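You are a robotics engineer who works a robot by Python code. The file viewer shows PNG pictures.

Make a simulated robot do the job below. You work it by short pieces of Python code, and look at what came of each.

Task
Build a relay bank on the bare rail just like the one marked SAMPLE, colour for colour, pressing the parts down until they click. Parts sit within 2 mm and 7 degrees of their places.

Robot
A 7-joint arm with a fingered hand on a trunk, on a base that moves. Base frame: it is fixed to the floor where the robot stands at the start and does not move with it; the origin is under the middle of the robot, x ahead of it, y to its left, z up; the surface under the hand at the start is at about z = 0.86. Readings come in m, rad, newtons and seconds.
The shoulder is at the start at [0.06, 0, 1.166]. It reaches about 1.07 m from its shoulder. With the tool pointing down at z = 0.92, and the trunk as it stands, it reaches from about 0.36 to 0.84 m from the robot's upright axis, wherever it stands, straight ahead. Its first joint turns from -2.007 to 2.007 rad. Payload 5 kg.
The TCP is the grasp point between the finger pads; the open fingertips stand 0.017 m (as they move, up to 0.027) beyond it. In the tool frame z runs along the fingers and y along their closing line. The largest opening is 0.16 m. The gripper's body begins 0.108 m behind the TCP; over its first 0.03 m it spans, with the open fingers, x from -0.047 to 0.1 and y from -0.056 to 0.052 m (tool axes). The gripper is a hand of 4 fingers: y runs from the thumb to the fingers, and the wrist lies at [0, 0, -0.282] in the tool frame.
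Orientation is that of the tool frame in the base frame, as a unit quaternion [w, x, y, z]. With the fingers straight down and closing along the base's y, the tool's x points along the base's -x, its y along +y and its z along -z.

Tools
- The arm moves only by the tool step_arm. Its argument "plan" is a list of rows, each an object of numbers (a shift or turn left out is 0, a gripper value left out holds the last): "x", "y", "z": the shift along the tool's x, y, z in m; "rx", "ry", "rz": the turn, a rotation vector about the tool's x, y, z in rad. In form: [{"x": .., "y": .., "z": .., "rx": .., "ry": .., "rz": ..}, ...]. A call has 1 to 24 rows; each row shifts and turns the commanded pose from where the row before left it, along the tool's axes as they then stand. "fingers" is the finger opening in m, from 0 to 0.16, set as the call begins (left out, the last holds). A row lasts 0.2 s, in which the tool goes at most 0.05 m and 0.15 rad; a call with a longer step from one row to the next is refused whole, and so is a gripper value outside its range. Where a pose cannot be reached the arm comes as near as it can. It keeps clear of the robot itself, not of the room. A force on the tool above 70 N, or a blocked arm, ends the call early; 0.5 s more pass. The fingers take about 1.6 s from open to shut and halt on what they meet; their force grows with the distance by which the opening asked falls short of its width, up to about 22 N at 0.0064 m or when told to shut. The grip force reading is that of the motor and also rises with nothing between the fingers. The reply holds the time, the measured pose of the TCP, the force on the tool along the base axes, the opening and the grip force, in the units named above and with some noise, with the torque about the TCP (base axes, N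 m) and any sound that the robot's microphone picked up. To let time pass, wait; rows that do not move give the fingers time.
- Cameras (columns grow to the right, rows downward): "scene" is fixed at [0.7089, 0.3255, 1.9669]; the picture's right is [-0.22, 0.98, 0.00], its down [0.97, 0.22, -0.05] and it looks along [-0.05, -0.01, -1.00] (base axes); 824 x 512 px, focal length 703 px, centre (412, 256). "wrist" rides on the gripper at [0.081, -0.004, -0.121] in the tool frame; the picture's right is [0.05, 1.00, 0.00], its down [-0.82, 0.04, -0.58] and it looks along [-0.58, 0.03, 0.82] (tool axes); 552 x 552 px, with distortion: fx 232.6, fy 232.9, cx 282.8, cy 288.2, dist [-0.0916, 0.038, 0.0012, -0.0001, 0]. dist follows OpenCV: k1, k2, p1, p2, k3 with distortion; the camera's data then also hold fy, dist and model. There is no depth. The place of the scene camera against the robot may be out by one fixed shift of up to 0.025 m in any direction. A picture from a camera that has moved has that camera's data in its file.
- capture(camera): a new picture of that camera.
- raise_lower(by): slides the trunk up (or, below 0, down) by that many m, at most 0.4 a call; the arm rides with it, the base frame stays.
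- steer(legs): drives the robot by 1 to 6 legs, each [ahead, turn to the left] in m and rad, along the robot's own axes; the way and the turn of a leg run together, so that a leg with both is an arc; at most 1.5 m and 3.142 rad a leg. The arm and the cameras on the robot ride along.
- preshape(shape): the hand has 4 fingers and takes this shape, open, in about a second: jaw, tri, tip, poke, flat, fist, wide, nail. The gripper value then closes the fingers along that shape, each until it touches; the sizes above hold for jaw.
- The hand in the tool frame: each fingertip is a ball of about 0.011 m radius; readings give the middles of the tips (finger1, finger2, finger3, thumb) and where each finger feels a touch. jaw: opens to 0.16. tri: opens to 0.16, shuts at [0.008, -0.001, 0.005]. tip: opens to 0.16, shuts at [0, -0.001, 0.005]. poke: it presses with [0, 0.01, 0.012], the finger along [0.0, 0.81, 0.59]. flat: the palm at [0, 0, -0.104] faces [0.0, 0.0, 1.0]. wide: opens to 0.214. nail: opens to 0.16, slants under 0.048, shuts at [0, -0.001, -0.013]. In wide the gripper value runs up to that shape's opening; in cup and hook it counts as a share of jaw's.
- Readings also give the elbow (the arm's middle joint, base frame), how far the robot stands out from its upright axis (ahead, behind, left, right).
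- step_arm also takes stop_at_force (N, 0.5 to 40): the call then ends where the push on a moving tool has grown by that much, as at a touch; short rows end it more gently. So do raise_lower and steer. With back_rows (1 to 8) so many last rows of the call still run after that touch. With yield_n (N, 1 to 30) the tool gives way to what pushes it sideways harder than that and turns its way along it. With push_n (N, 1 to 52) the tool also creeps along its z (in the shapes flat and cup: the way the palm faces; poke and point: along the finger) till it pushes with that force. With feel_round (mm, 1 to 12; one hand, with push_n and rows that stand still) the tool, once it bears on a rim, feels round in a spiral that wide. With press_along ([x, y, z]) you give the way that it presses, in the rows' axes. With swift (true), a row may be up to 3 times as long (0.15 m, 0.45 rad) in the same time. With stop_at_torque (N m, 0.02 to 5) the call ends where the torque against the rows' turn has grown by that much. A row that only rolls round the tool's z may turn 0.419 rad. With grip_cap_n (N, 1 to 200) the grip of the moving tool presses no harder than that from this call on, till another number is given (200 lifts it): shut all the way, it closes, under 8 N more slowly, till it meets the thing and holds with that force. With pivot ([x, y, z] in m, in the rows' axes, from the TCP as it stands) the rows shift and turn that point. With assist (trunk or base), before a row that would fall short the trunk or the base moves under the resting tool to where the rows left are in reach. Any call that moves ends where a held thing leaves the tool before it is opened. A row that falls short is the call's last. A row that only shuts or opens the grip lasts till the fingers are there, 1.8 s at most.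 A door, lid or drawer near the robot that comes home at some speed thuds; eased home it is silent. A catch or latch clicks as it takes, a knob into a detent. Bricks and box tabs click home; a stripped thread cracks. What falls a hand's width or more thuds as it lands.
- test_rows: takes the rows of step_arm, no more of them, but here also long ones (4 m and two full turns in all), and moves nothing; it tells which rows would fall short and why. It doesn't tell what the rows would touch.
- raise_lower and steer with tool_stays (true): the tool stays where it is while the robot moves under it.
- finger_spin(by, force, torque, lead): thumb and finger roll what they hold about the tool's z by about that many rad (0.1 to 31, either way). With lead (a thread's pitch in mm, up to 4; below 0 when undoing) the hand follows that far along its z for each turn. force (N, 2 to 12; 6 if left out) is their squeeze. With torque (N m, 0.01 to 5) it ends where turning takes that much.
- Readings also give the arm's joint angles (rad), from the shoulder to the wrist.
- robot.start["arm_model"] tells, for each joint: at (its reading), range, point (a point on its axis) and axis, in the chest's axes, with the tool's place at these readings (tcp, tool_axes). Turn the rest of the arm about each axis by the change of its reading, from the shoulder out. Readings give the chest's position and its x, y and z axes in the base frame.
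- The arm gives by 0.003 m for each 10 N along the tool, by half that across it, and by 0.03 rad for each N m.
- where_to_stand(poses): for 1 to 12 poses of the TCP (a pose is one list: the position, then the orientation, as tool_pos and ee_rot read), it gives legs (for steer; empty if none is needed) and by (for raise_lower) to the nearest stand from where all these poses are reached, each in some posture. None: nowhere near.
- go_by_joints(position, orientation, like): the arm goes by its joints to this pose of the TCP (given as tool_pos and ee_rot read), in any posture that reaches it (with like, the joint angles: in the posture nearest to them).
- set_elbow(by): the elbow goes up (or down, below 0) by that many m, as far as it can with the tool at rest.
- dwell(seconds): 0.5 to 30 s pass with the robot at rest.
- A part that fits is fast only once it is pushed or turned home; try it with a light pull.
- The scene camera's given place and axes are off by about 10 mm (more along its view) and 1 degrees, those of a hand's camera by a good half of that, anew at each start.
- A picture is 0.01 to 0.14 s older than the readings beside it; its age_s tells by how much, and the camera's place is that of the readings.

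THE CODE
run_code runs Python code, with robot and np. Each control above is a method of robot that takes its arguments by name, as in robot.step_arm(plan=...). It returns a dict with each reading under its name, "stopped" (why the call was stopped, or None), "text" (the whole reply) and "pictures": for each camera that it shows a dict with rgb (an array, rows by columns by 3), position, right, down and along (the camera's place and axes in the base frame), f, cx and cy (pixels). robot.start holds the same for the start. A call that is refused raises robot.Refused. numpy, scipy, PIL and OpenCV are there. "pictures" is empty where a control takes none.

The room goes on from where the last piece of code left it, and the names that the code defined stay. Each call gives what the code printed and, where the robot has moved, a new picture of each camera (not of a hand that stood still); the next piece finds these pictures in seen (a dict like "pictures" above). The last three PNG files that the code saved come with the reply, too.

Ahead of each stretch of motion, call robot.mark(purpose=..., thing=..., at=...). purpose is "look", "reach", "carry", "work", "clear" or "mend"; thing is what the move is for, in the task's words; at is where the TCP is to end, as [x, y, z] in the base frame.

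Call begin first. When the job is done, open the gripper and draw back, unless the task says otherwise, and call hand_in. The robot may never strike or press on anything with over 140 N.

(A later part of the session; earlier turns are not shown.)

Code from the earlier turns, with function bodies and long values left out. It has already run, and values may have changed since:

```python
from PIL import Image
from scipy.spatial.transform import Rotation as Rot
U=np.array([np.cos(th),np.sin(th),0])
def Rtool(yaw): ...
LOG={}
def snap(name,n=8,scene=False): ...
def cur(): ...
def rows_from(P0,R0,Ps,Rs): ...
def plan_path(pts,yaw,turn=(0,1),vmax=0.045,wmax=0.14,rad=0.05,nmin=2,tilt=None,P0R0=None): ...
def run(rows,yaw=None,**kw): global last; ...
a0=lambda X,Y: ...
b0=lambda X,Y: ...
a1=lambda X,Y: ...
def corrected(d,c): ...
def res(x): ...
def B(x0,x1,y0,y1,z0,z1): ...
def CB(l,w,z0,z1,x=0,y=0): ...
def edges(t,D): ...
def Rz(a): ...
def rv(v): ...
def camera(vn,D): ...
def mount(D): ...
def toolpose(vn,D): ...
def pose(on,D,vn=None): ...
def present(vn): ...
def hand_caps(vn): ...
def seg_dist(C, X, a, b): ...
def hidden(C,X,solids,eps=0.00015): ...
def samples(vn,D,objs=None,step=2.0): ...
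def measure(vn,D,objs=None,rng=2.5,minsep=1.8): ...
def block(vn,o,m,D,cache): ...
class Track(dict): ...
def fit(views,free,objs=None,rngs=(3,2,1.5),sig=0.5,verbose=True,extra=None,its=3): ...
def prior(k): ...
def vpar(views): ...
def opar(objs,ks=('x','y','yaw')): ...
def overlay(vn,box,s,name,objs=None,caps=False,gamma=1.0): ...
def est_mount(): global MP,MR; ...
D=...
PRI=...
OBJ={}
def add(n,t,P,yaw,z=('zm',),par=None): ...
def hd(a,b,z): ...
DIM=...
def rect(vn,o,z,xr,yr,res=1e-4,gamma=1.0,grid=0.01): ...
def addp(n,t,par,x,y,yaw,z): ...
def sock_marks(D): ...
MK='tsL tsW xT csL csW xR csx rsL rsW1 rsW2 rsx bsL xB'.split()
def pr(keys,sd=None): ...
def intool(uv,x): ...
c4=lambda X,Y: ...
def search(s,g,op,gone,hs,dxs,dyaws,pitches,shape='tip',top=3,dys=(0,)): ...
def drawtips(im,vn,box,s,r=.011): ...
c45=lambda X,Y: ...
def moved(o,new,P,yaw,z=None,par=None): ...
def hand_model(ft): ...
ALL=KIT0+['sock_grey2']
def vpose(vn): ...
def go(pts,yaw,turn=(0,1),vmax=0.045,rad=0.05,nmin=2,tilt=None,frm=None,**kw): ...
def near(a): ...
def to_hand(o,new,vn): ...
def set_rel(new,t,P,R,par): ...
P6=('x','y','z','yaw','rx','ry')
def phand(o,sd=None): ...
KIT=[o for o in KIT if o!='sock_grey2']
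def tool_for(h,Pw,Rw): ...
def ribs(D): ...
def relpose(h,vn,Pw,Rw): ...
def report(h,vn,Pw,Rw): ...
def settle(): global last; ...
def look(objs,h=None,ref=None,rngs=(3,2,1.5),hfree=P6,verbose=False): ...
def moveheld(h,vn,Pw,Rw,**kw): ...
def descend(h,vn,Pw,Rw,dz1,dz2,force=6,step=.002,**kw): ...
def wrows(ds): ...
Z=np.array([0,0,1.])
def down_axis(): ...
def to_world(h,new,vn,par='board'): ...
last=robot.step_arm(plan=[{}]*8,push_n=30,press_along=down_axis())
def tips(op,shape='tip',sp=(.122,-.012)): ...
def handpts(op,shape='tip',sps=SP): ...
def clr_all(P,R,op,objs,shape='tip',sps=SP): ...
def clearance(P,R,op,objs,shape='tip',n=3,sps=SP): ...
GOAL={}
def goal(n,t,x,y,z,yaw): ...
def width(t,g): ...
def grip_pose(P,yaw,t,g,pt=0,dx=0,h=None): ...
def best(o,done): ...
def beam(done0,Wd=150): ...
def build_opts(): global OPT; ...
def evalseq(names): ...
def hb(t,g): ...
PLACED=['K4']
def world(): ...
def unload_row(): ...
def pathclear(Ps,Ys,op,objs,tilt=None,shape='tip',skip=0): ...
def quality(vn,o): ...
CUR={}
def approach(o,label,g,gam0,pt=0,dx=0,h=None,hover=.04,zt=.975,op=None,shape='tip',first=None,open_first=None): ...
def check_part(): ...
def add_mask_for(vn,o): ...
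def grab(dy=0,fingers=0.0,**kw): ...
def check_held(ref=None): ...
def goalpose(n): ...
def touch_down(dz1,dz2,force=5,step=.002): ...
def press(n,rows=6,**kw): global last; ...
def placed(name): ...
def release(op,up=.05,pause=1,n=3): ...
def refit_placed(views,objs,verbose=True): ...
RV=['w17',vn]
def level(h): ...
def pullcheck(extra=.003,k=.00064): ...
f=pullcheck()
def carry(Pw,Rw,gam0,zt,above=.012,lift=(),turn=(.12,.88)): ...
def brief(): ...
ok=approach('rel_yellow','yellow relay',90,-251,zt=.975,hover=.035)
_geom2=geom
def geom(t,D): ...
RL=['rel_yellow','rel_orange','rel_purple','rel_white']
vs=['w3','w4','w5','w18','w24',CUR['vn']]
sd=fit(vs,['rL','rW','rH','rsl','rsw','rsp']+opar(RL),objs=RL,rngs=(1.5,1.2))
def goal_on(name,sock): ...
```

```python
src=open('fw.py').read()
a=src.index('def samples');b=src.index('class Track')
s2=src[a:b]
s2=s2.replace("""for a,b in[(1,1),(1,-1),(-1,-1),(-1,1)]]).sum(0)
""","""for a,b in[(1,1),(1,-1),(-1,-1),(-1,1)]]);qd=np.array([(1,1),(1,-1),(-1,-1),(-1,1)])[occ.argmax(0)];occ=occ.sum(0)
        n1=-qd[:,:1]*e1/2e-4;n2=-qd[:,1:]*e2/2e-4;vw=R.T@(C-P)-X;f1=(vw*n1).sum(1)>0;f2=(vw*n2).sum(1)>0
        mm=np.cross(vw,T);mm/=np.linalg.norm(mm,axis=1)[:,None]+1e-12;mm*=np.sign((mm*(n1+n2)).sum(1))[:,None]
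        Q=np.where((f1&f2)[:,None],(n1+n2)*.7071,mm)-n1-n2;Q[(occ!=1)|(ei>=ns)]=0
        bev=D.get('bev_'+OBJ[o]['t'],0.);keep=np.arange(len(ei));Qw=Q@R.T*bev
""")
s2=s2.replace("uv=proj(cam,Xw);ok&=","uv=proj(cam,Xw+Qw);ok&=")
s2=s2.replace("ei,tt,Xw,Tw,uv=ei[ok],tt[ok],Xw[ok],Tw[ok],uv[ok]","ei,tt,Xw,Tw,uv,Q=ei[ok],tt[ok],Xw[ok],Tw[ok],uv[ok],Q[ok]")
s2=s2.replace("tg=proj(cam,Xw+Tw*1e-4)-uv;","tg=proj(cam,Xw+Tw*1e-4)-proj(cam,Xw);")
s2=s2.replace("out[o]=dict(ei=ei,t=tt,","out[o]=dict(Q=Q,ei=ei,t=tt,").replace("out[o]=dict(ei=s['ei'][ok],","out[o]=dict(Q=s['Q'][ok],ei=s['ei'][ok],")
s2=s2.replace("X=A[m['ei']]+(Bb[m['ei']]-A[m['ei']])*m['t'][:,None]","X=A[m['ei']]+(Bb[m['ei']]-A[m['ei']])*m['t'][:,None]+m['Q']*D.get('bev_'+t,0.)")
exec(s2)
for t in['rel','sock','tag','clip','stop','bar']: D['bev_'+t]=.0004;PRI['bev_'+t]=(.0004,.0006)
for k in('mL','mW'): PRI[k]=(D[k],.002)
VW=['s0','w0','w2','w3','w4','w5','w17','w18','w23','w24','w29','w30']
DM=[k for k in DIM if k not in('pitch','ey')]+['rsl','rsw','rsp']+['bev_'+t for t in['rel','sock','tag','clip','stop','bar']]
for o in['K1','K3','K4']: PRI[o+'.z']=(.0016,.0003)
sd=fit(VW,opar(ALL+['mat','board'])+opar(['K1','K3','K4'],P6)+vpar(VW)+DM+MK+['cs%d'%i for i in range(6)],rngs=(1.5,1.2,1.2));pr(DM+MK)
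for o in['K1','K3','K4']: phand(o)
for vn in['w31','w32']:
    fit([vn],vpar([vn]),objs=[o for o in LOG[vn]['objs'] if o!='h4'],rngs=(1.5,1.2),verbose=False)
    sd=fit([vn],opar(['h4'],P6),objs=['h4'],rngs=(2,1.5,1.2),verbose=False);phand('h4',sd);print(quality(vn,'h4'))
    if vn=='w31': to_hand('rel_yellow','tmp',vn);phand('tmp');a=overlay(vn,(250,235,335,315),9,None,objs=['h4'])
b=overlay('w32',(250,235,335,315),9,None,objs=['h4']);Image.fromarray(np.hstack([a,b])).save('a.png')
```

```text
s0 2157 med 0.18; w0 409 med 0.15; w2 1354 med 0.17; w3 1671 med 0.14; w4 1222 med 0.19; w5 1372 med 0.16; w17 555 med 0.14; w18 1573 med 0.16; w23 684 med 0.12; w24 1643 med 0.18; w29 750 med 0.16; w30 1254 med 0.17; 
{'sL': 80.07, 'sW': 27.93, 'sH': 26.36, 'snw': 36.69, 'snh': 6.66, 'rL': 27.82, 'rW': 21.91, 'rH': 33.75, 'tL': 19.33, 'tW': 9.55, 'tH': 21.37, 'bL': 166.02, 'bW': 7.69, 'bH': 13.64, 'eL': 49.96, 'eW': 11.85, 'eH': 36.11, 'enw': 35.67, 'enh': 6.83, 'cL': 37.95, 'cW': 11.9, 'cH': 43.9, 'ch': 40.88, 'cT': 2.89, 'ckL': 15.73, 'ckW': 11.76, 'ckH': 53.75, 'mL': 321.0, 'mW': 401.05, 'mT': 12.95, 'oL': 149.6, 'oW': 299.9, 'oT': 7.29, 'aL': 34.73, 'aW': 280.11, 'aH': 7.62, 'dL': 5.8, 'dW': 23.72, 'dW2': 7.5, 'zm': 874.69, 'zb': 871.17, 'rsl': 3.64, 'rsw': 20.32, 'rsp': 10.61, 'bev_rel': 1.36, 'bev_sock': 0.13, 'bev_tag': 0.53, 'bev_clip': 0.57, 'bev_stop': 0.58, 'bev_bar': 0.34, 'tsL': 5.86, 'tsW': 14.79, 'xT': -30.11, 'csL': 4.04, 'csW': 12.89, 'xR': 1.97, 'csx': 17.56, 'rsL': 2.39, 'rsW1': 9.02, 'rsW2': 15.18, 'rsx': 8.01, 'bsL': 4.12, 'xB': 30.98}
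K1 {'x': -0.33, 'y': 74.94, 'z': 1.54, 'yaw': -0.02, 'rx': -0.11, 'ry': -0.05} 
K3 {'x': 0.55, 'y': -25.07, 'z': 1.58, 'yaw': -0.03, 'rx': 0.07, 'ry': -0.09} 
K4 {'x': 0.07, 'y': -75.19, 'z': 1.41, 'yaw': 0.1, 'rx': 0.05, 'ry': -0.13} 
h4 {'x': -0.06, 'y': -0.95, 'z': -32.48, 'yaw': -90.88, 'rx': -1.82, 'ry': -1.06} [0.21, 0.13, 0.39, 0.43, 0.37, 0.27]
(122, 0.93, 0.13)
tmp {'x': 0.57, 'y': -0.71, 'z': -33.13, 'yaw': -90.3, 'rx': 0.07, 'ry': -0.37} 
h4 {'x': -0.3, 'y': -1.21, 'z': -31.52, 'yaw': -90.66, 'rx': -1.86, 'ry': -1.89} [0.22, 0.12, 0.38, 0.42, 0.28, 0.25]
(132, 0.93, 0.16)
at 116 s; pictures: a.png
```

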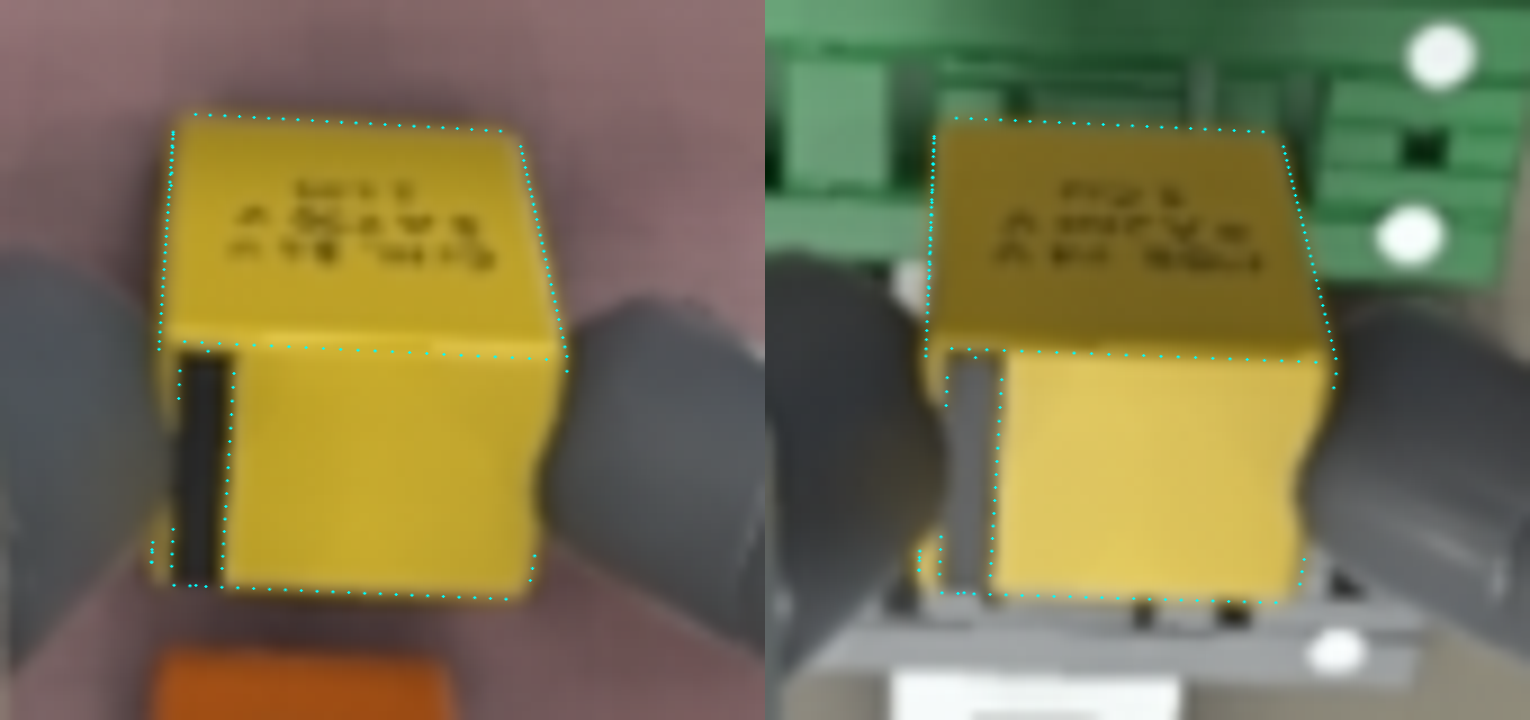

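```python
D.update(rL=.0279,rW=.02195,rH=.03385)
for n in GOAL:
    if not n.startswith(('sock','stop')): D['G_'+n+'.z']+=.0003
PRI['h4.z']=(-.0323,.0004);PRI['h4.rx']=(0,.015);PRI['h4.ry']=(-.01,.015)
CUR['Pw'],CUR['Rw']=goal_on('rel','K3')
sd=fit(['w32'],opar(['h4'],P6),objs=['h4'],rngs=(1.5,1.2),verbose=False);phand('h4',sd);report('h4','w32',CUR['Pw'],CUR['Rw'])
d,e=touch_down(.012,-.003,force=3)
overlay(CUR['vn'],(210,210,370,360),6,'a.png');
```

```text
h4 {'x': 0.08, 'y': -1.12, 'z': -32.08, 'yaw': -90.52, 'rx': -1.7, 'ry': -1.74} [0.19, 0.12, 0.28, 0.42, 0.27, 0.25]
offset mm [ 1.07  0.78 18.49] deg [-1.78 -1.12 -0.58]
t 118.5 P [ 0.7116 -0.0214  0.9365] yaw -66.89 tilt [-0.0305 -0.0256] F [-0.2, -0.2, 0.2]  M [0.03, 0.01, -0.01] op 0.0264 g 22.3 STOP stopped in row 8: the force on the tool changed by as much as was aske
    ['touch: [-, [-0.0004, 0.013, 0.0053], -, [0.0, -0.014, 0.003]]']
h4 {'x': 0.25, 'y': -0.86, 'z': -32.3, 'yaw': -90.2, 'rx': -1.62, 'ry': -1.54} [0.19, 0.16, 0.3, 0.47, 0.26, 0.32]
w33 view corr [ 0.27  0.89  1.27 -0.1   0.24  0.29]
quality (123, 0.8, 0.23)
offset mm [-0.11  0.46  4.7 ] deg [-0.1   0.18  0.26]
at 119 s; pictures: scene, wrist, a.png
```

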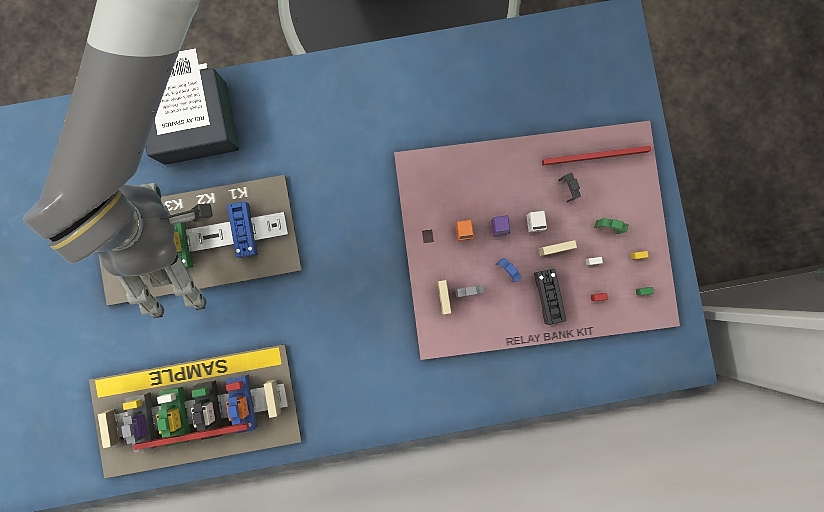

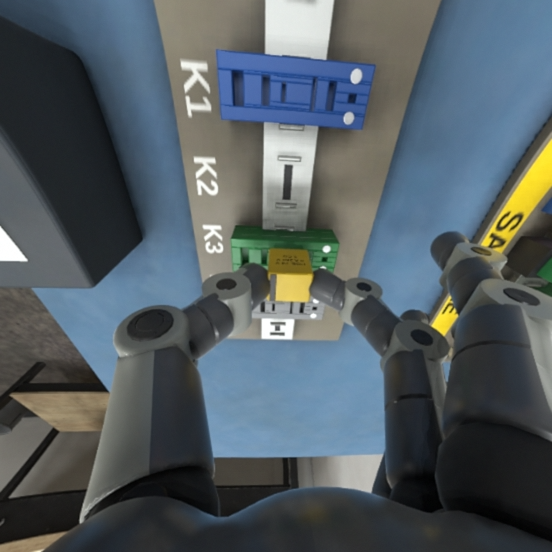

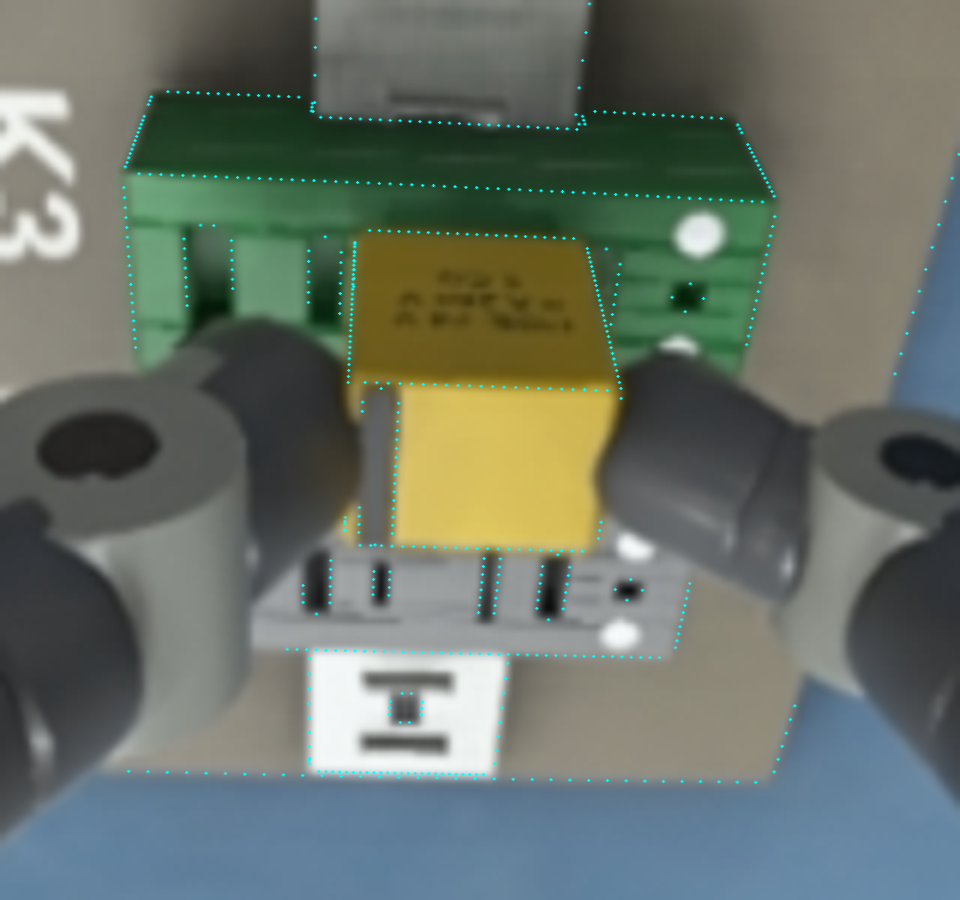

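```python
del PRI['h4.z']
ok=press(15,6);check_held();print(ok)
```

```text
t 120.0 P [ 0.7121 -0.0217  0.9309] yaw -67.01 tilt [-0.0333 -0.0289] F [-0.3, -1.6, 14.3] [-0.52, -0.19, 9.14] M [-0.04, 0.08, 0.06] op 0.0265 g 21.8 
    ['touch: [-, [-0.0003, 0.0145, 0.0045], -, [-0.0006, -0.0139, 0.0027]]', 'heard: snap']
h4 {'x': 0.11, 'y': -0.95, 'z': -31.4, 'yaw': -90.44, 'rx': -2.05, 'ry': -2.13} [0.24, 0.13, 0.39, 0.42, 0.32, 0.27]
w34 view corr [ 0.23  1.05  1.02 -1.74 -0.04 -1.69]
quality (108, 0.73, 0.25)
offset mm [-0.15  0.37 -0.49] deg [-0.39 -0.24 -0.04]
True
at 120 s; pictures: scene, wrist
```

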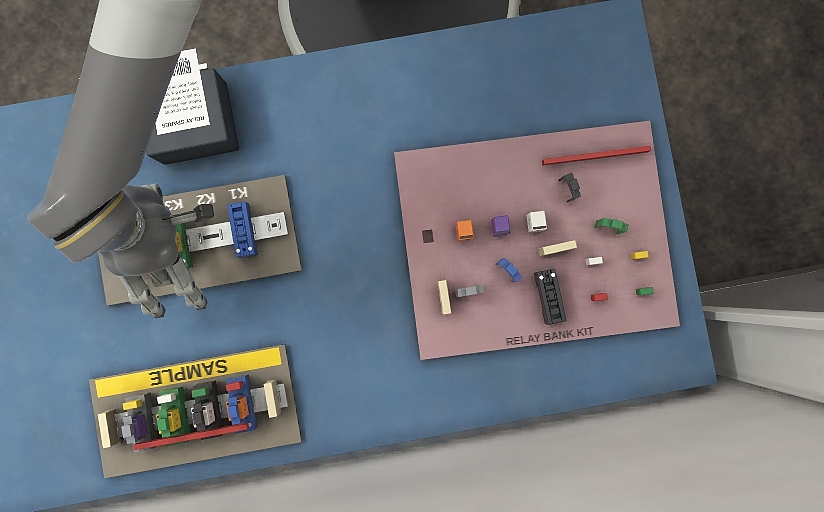

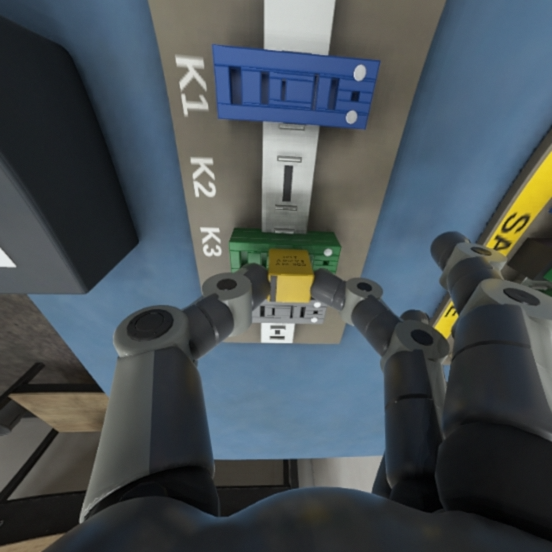

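```python
def approach(o,label,g,gam0,pt=0,dx=0,h=None,hover=.035,zt=.975,op=None,shape='tip',rel=None):
    """rel: opening with which the last part is let go (None: the hand is empty already)"""
    t=OBJ[o]['t'];P,_=pose(o,D);Pg,Rg=grip_pose(P,D[o+'.yaw'],t,g,pt,dx,h)
    gam=D[o+'.yaw']+np.radians(g);gam+=2*np.pi*np.round((np.radians(gam0)-gam)/(2*np.pi));op=op or width(t,g)+.010
    pre=[];P0,R0,y0=cur()
    if rel is not None:
        robot.mark(purpose='clear',thing=CUR['label'],at=[round(float(x),4) for x in P0+Z*.03])
        run(wrows([Z*.0003,Z*.0005,Z*.004,Z*.010,Z*.016]),fingers=rel);brief()
        P0,R0,y0=cur()
    CUR.update(o=o,label=label,g=g,pt=pt,dx=dx,h=h,gam=gam,op=op,t=t,shape=shape)
    pts=([[P0[0],P0[1],zt]] if zt-P0[2]>.004 else [])+[[Pg[0],Pg[1],max(zt,Pg[2]+hover+.005)],Pg+Z*hover]
    rows,Ps,Ys=plan_path(pts,gam,turn=(.08,.92),tilt=[0,np.radians(pt),0])
    pc=pathclear(Ps,Ys,op,KIT+PLACED+['box'],shape=shape,skip=1);print('rows',len(rows),'path clearance',pc,'grip clearance',clearance(Pg,Rg,op,[k for k in KIT if k!=o],shape,n=2))
    assert pc[0][0]>4
    robot.mark(purpose='reach',thing=label,at=[round(float(x),4) for x in Pg])
    run(rows,gam,fingers=op);brief();settle()
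    return check_part()
def placed(name,sock=None):
    c=CUR;to_world(c['h_'],name,c['vn']);PLACED.append(name)
    Pb,Rb=pose('board',D);Pg=Rb.T@(c['Pw']-Pb)
    D[name+'.z']=float(Pg[2]);D[name+'.rx']=D[name+'.ry']=0.;D[name+'.x']=float(np.clip(D[name+'.x'],Pg[0]-.0004,Pg[0]+.0004));D[name+'.y']=float(np.clip(D[name+'.y'],Pg[1]-.0003,Pg[1]+.0003))
    PRI[name+'.z']=(D[name+'.z'],.0005);phand(name)
placed('R3')
f=pullcheck(.002)
if f<-1.5:
    ok=approach('clip_green','green clip',-90,-3,zt=.995,rel=.040)
    print(ok);overlay(CUR['vn'],(190,170,400,340),5,'a.png');
```

```text
R3 {'x': 2.67, 'y': -25.37, 'z': 27.96, 'yaw': 179.93, 'rx': 0.0, 'ry': 0.0} 
t 120.9 P [ 0.7119 -0.0218  0.9324] yaw -66.84 tilt [-0.0285 -0.0236] F [2.0, -0.8, -7.2] [2.22, -0.65, -6.09] M [0.01, -0.08, 0.05] op 0.0259 g 22.0 
    ['touch: [-, [-0.0004, 0.0134, 0.0044], -, [0.0002, -0.0138, 0.0028]]']
t 124.0 P [ 0.7117 -0.0213  0.9652] yaw -66.84 tilt [-0.0316 -0.0271] F [-0.1, -0.1, 0.5]  M [0.0, 0.05, 0.01] op 0.0407 g 0.1 
rows 18 path clearance ((22.7, 'clip_green', 'f2'), 17) grip clearance [(21.3, 'tag_yellow', 'f3'), (21.4, 'clip_black', 'th')]
t 128.2 P [0.5414 0.611  0.9549] yaw -3.20 tilt [ 0.0028 -0.0024] F [1.1, 0.3, 0.3]  M [0.01, 0.04, -0.01] op 0.0481 g 0.0 
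w35 view corr [-0.99 -0.73 -0.73  0.94 -0.38  1.33]
clip_green moved [-0.18  0.09  0.  ] 0.19 quality (188, 0.65, 0.16) tips [[0.0302, 0.1248, -0.0146], [-0.0002, 0.0345, 0.0055], [-0.0297, 0.1239, -0.0146], [0.0005, -0.0365, 0.0041]]
True
at 129 s; pictures: scene, wrist, a.png
```

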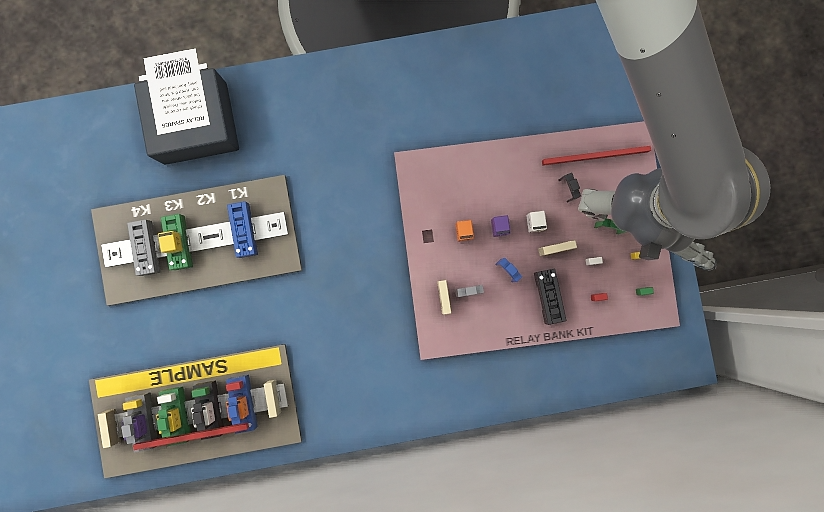

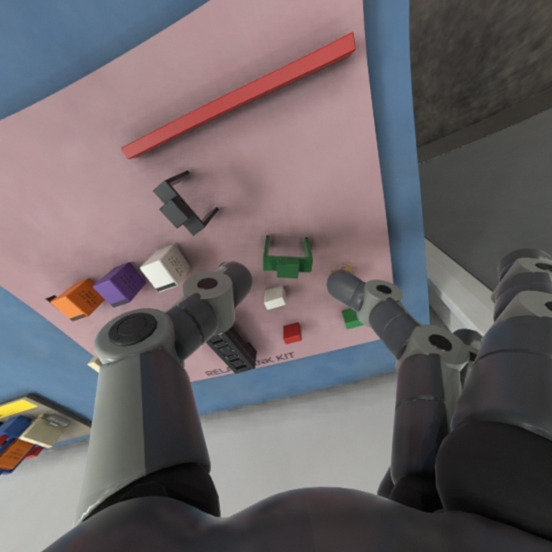

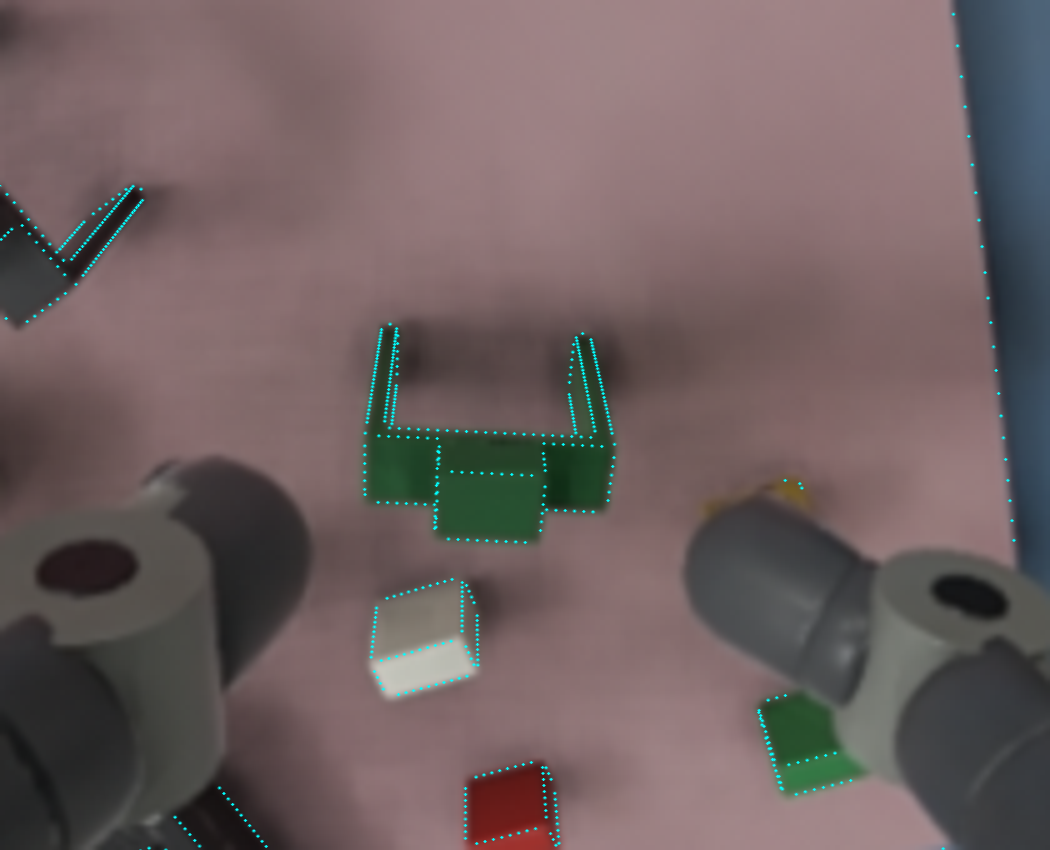

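```python
def zoom(vn,box=(215,205,365,345),s=5,objs=None,name='a.png',gamma=1.0):
    a=overlay(vn,box,s,None,objs=objs,gamma=gamma);b=np.array(Image.fromarray((255*(LOG[vn]['rgb']/255.)**gamma).astype(np.uint8)).crop(box).resize((a.shape[1],a.shape[0]),Image.BICUBIC));Image.fromarray(np.hstack([a,b])).save(name)
if grab(fingers=0.022):
    level(CUR['h_']);carry(*goal_on('clip','K3'),-67,1.015,above=.046)
    zoom(CUR['vn'])
```

```text
t 130.6 P [0.5466 0.6107 0.9195] yaw -3.24 tilt [ 0.0025 -0.0015] F [-0.8, -0.1, -0.1]  M [0.01, 0.0, 0.0] op 0.0481 g 0.1 
t 131.7 P [0.5466 0.6108 0.9197] yaw -3.24 tilt [ 0.0025 -0.0016] F [-0.7, 0.0, 0.1] [0.0, 0.08, 0.03] M [-0.01, 0.0, 0.0] op 0.0354 g 22.1 
    ['touch: [-, [-0.0002, 0.0192, 0.0045], -, [0.0003, -0.0192, 0.0024]]']
w36 view corr [ 0.63  0.05  0.83 -1.15  0.08  1.19]
h5 {'x': -0.23, 'y': -0.67, 'z': -44.46, 'yaw': 90.08, 'rx': 0.14, 'ry': -0.12} 
h5 {'x': 0.04, 'y': -0.32, 'z': -43.34, 'yaw': 89.92, 'rx': -0.11, 'ry': 1.08} [0.28, 0.1, 0.46, 0.37, 0.43, 0.2]
quality (203, 0.66, 0.16) tips [[0.0305, 0.1133, -0.0052], [0.0005, 0.0266, 0.0046], [-0.0302, 0.1131, -0.0047], [0.0002, -0.0282, 0.0028]]
rows 19 path clearance ((31.0, 'clip_black', 'th'), 0)
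t 135.9 P [ 0.7143 -0.0215  0.9797] yaw -67.14 tilt [0.004  0.0021] F [0.3, 0.5, 0.1]  M [0.0, 0.0, 0.0] op 0.0354 g 21.9 
    ['touch: [-, [0.0001, 0.0184, 0.0047], -, [-0.0004, -0.0196, 0.0036]]']
h5 {'x': -0.43, 'y': -0.49, 'z': -42.37, 'yaw': 89.94, 'rx': -0.03, 'ry': 1.31} [0.35, 0.12, 0.52, 0.35, 0.43, 0.19]
w37 view corr [-0.62  1.26  1.14 -1.43 -0.55 -0.15]
quality (204, 0.71, 0.19)
offset mm [ 1.34  0.29 43.6 ] deg [-0.05  1.59  0.17]
at 136 s; pictures: scene, wrist, a.png
```

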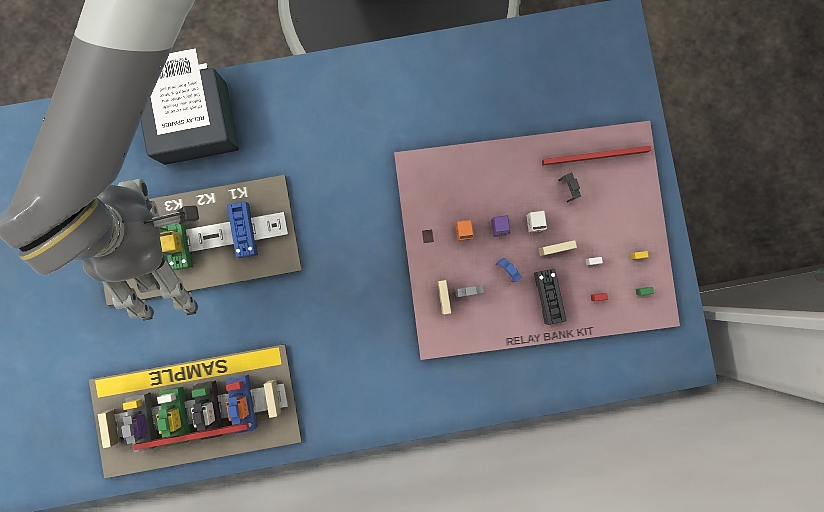

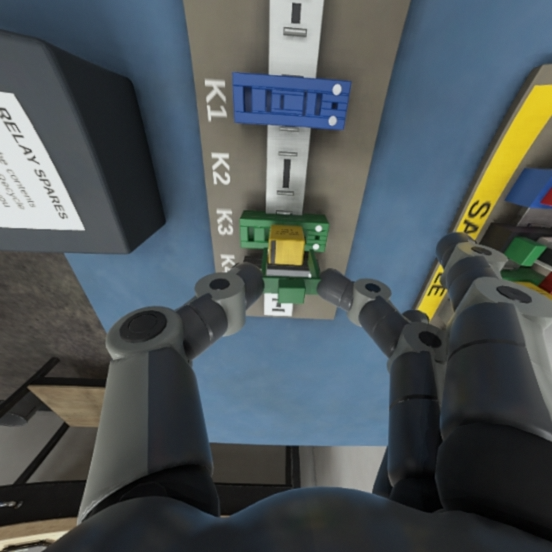

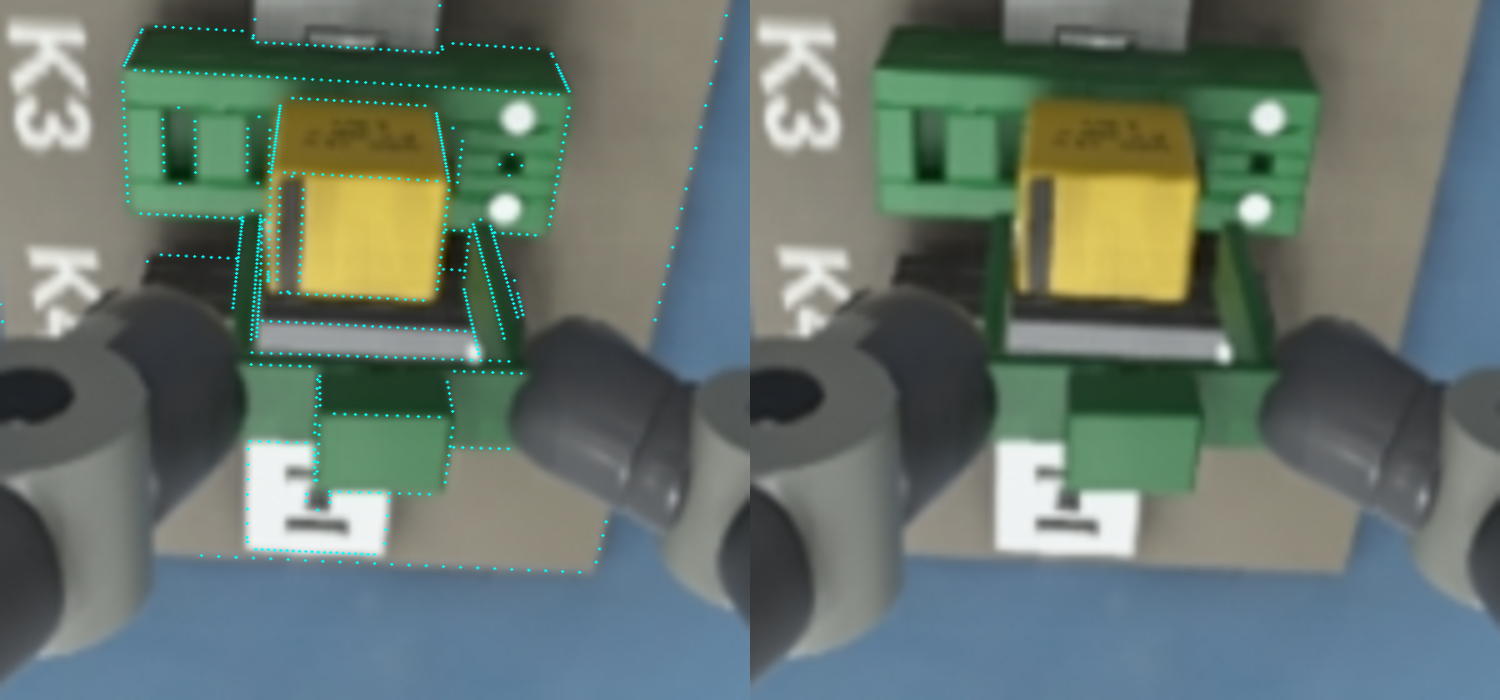

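```python
def lower(dz1,dz2,step=.006,force=None):
    c=CUR;Pt,y,tl=tool_for(c['h_'],c['Pw'],c['Rw']);y=near(y);P0,R0,y0=vpose(c['vn']);R1=Rtool(y)@rv(tl)
    Ps=[P0+(Pt+Z*dz1-P0)*.5,Pt+Z*dz1];Rs=[R0@rv(Rot.from_matrix(R0.T@R1).as_rotvec()*.5),R1]
    n=int(np.ceil((dz1-dz2)/step))
    for k in range(1,n+1): Ps.append(Pt+Z*(dz1+(dz2-dz1)*k/n));Rs.append(R1)
    run(rows_from(P0,R0,Ps,Rs),y,**({'stop_at_force':force} if force else {}));brief();settle();return check_held()
d,e=lower(.041,.0105,force=3)
zoom(CUR['vn'],(235,215,345,320),7)
```

```text
t 138.5 P [ 0.7109 -0.0225  0.9475] yaw -66.98 tilt [-0.0186  0.0048] F [0.0, -0.1, -0.4]  M [-0.02, 0.02, 0.02] op 0.0354 g 21.9 
    ['touch: [-, [-0.0001, 0.0192, 0.0051], -, [-0.0011, -0.0193, 0.0031]]']
h5 {'x': -0.13, 'y': -0.32, 'z': -43.53, 'yaw': 90.26, 'rx': 0.5, 'ry': 1.43} [0.3, 0.11, 0.49, 0.42, 0.44, 0.23]
w38 view corr [-1.25  1.53  0.46 -0.33 -0.61  0.47]
quality (171, 0.74, 0.19)
offset mm [-0.5  -0.06  9.44] deg [0.69 0.43 0.54]
at 139 s; pictures: scene, wrist, a.png
```

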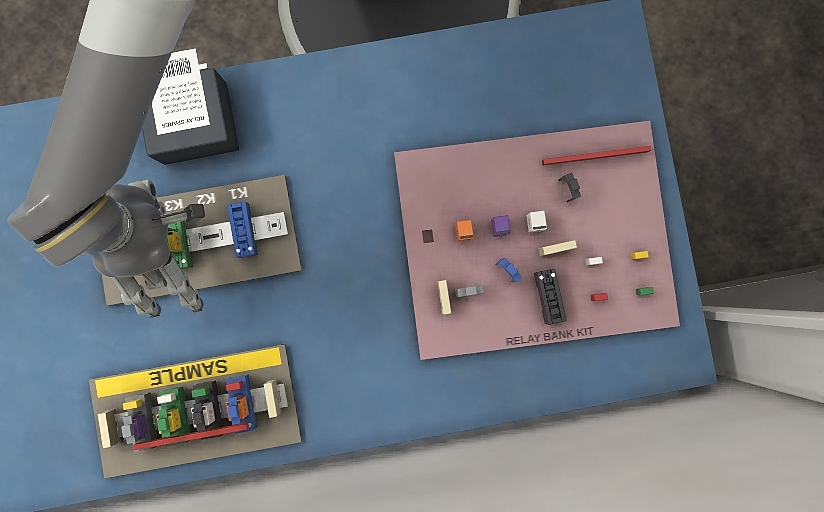

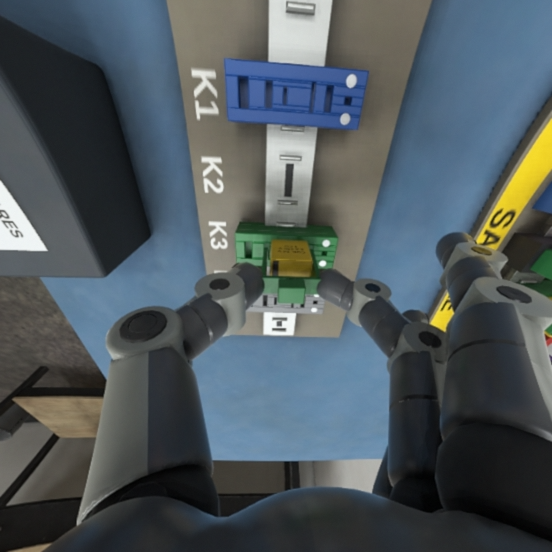

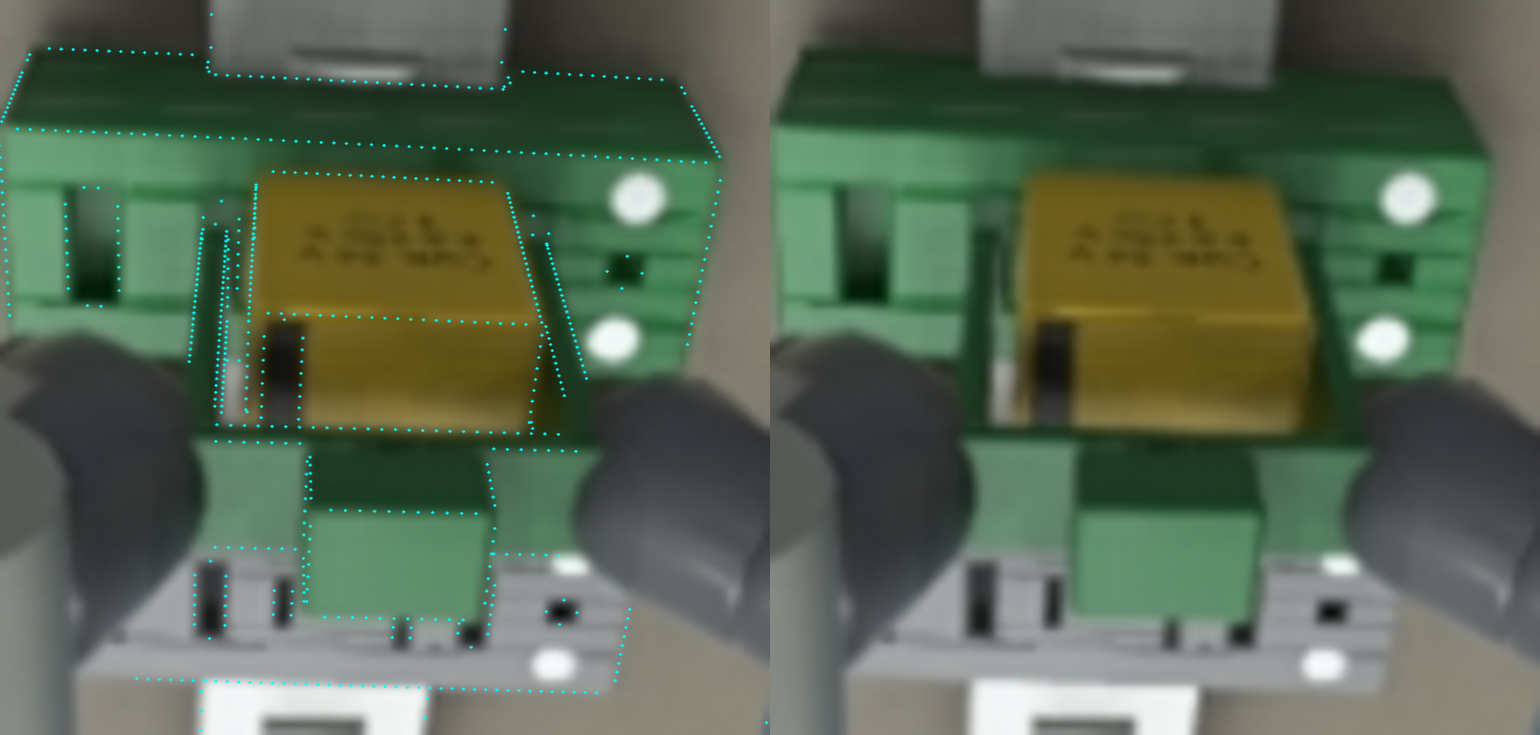

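```python
def shift_down(dz2=-.003,force=3,step=.0015,gain=1.0,bias=(0,0)):
    """no turn: take out the sideways offset in the first row, then straight down"""
    c=CUR;d,e=relpose(c['h_'],c['vn'],c['Pw'],c['Rw']);d=d-np.r_[bias,0]
    robot.mark(purpose='work',thing=c['label'],at=[round(float(x),4) for x in cur()[0]-c['Rw']@d])
    side=-c['Rw']@[d[0],d[1],0]*gain;n=int(np.ceil((d[2]-dz2)/step))
    run(wrows([side-Z*.0005]+[-Z*step]*n),stop_at_force=force);brief();return check_held()
d,e=shift_down()
```

```text
t 141.5 P [ 0.7123 -0.0224  0.9373] yaw -67.13 tilt [-0.0174  0.0044] F [-2.4, 1.2, -0.4]  M [-0.01, 0.04, -0.02] op 0.0354 g 22.5 STOP stopped in row 10: the force on the tool changed by as much as was ask
    ['touch: [-, [0.0002, 0.0197, 0.0052], -, [0.0, -0.0192, 0.0041]]', 'heard: snap']
h5 {'x': -0.79, 'y': -0.71, 'z': -42.76, 'yaw': 89.91, 'rx': 0.56, 'ry': 1.56} [0.39, 0.16, 0.55, 0.47, 0.59, 0.26]
w39 view corr [-1.29  0.3   0.16 -0.1   0.07 -1.5 ]
quality (165, 0.76, 0.23)
offset mm [-0.18  0.62 -0.05] deg [0.83 0.6  0.18]
at 141 s; pictures: scene, wrist
```

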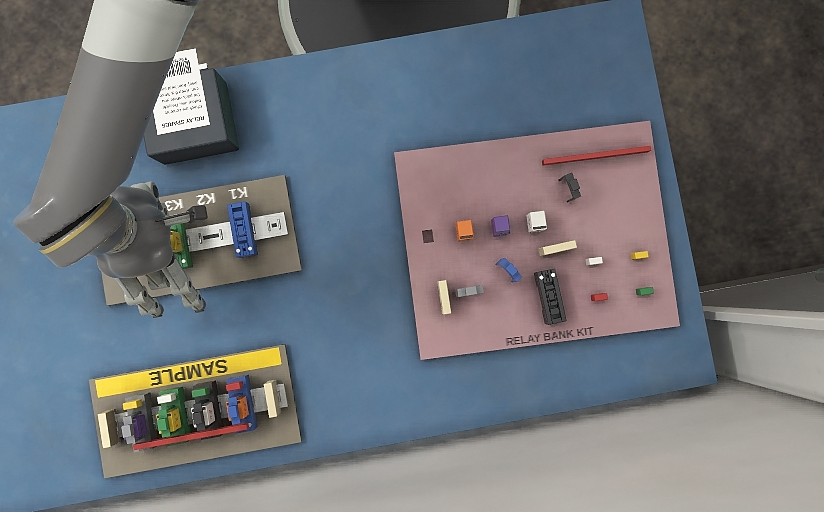

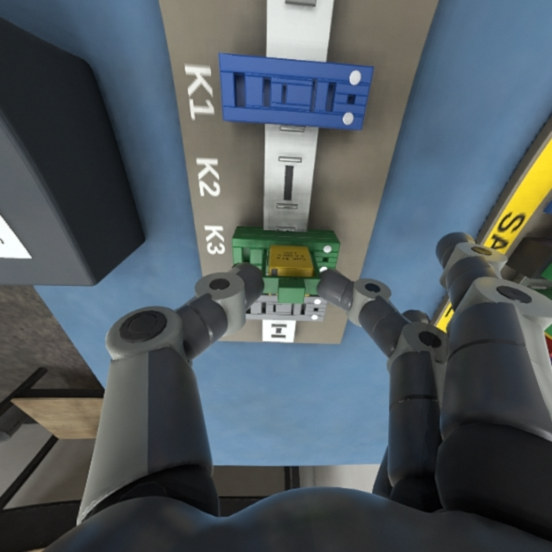

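```python
press(8,4);check_held();placed('C3')
f=pullcheck(.002)
P,_=pose('tag_white',D)
for g in (90,-90):
  for pt in (0,-10,10):
    for fl in (0,180):
        Pg,Rg=goal_on('tag','K3');print(g,pt,fl,clearance(*grip_pose(P,D['tag_white.yaw'],'tag',g,pt),.027,[k for k in KIT if k!='tag_white'],n=1),clearance(*grip_pose(Pg,D['board.yaw']+np.pi/2+np.radians(fl),'tag',g,pt),.025,PLACED+['box'],n=2))
```

```text
t 142.4 P [ 0.7118 -0.0224  0.9356] yaw -67.04 tilt [-0.0191  0.0034] F [-5.0, 1.0, 8.3] [-4.06, 0.39, 6.43] M [-0.01, 0.02, 0.01] op 0.0354 g 22.8 
    ['touch: [-, [0.0002, 0.0191, 0.0055], -, [0.0006, -0.0185, 0.0036]]']
h5 {'x': -1.13, 'y': -0.94, 'z': -42.04, 'yaw': 89.98, 'rx': 0.95, 'ry': 1.66} [0.41, 0.17, 0.59, 0.46, 0.61, 0.28]
w40 view corr [-2.27  1.    0.34 -0.84 -0.91 -1.49]
quality (163, 0.73, 0.23)
offset mm [-0.08  0.83  0.1 ] deg [1.08 0.63 0.2 ]
C3 {'x': 2.44, 'y': -24.77, 'z': 22.46, 'yaw': 0.17, 'rx': 0.0, 'ry': 0.0} 
t 143.3 P [ 0.7117 -0.0229  0.9361] yaw -67.16 tilt [-0.0169  0.0043] F [-0.6, -1.1, -5.5] [-0.44, -1.39, -4.26] M [0.0, 0.02, 0.02] op 0.0352 g 22.0 
    ['touch: [-, [-0.0001, 0.0188, 0.0047], -, [0.0001, -0.018, 0.004]]']
90 0 0 [(-8.8, 'sock_black', 'f1')] [(7.0, 'K3', 'f2'), (9.0, 'K4', 'f2')]
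90 0 180 [(-8.8, 'sock_black', 'f1')] [(4.5, 'K1', 'f3'), (7.0, 'K3', 'f2')]
90 -10 0 [(-9.5, 'sock_black', 'f1')] [(7.0, 'K3', 'f2'), (9.0, 'K4', 'f2')]
90 -10 180 [(-9.5, 'sock_black', 'f1')] [(7.0, 'K3', 'f2'), (8.9, 'K4', 'th')]
90 10 0 [(-7.9, 'sock_black', 'f1')] [(7.0, 'K3', 'f2'), (9.0, 'K4', 'f2')]
90 10 180 [(-7.9, 'sock_black', 'f1')] [(-0.7, 'K1', 'f3'), (7.0, 'K3', 'f2')]
-90 0 0 [(4.6, 'stopB', 'th')] [(4.5, 'K1', 'f3'), (7.0, 'K3', 'f2')]
-90 0 180 [(4.6, 'stopB', 'th')] [(7.0, 'K3', 'f2'), (9.0, 'K4', 'f2')]
-90 -10 0 [(0.2, 'stopB', 'th')] [(7.0, 'K3', 'f2'), (8.9, 'K4', 'th')]
-90 -10 180 [(0.2, 'stopB', 'th')] [(7.0, 'K3', 'f2'), (9.0, 'K4', 'f2')]
-90 10 0 [(9.0, 'stopB', 'th')] [(-0.7, 'K1', 'f3'), (7.0, 'K3', 'f2')]
-90 10 180 [(9.0, 'stopB', 'th')] [(7.0, 'K3', 'f2'), (9.0, 'K4', 'f2')]
at 143 s; pictures: scene, wrist
```

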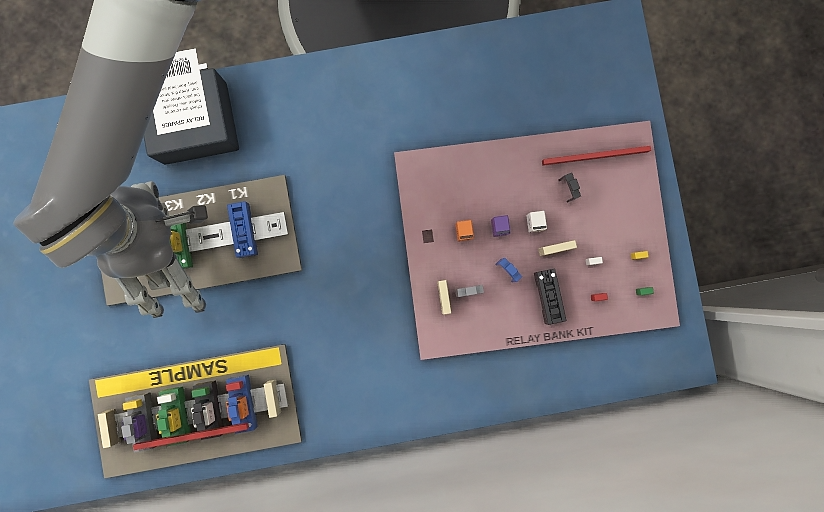

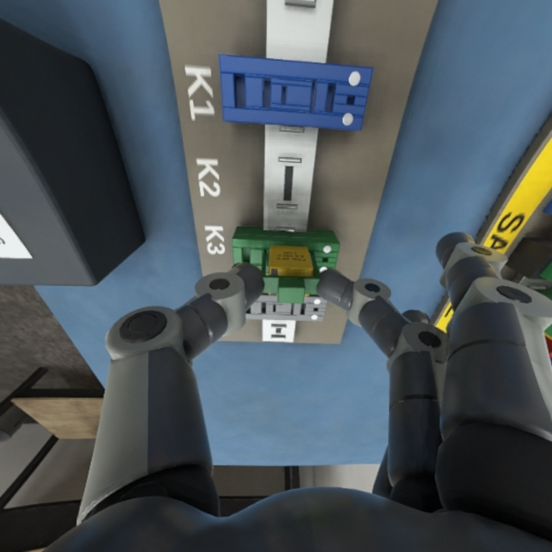

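```python
ok=approach('tag_white','white tag',-90,20,zt=.995,rel=.046,op=.027)
print(ok);zoom(CUR['vn'],(235,205,345,310),7)
```

```text
t 146.4 P [ 0.7113 -0.0216  0.9706] yaw -67.13 tilt [-0.0199  0.0059] F [-0.6, -0.1, 0.5]  M [0.02, 0.02, -0.03] op 0.0468 g 0.1 
rows 18 path clearance ((15.8, 'stopB', 'th'), 17) grip clearance [(4.6, 'stopB', 'th'), (9.8, 'tag_yellow', 'f2')]
t 150.5 P [0.5999 0.5998 0.9283] yaw 19.21 tilt [ 0.0063 -0.0026] F [0.7, 0.7, -0.1]  M [-0.05, -0.02, 0.01] op 0.0284 g 0.2 
w41 view corr [-0.24 -0.39 -0.05 -1.   -0.78 -1.75]
tag_white moved [ 0.16 -0.02  0.  ] 0.9 quality (63, 0.73, 0.4) tips [[0.0301, 0.1221, -0.0123], [-0.0004, 0.0239, 0.0059], [-0.0294, 0.1231, -0.0122], [0.0, -0.0258, 0.0033]]
True
at 151 s; pictures: scene, wrist, a.png
```

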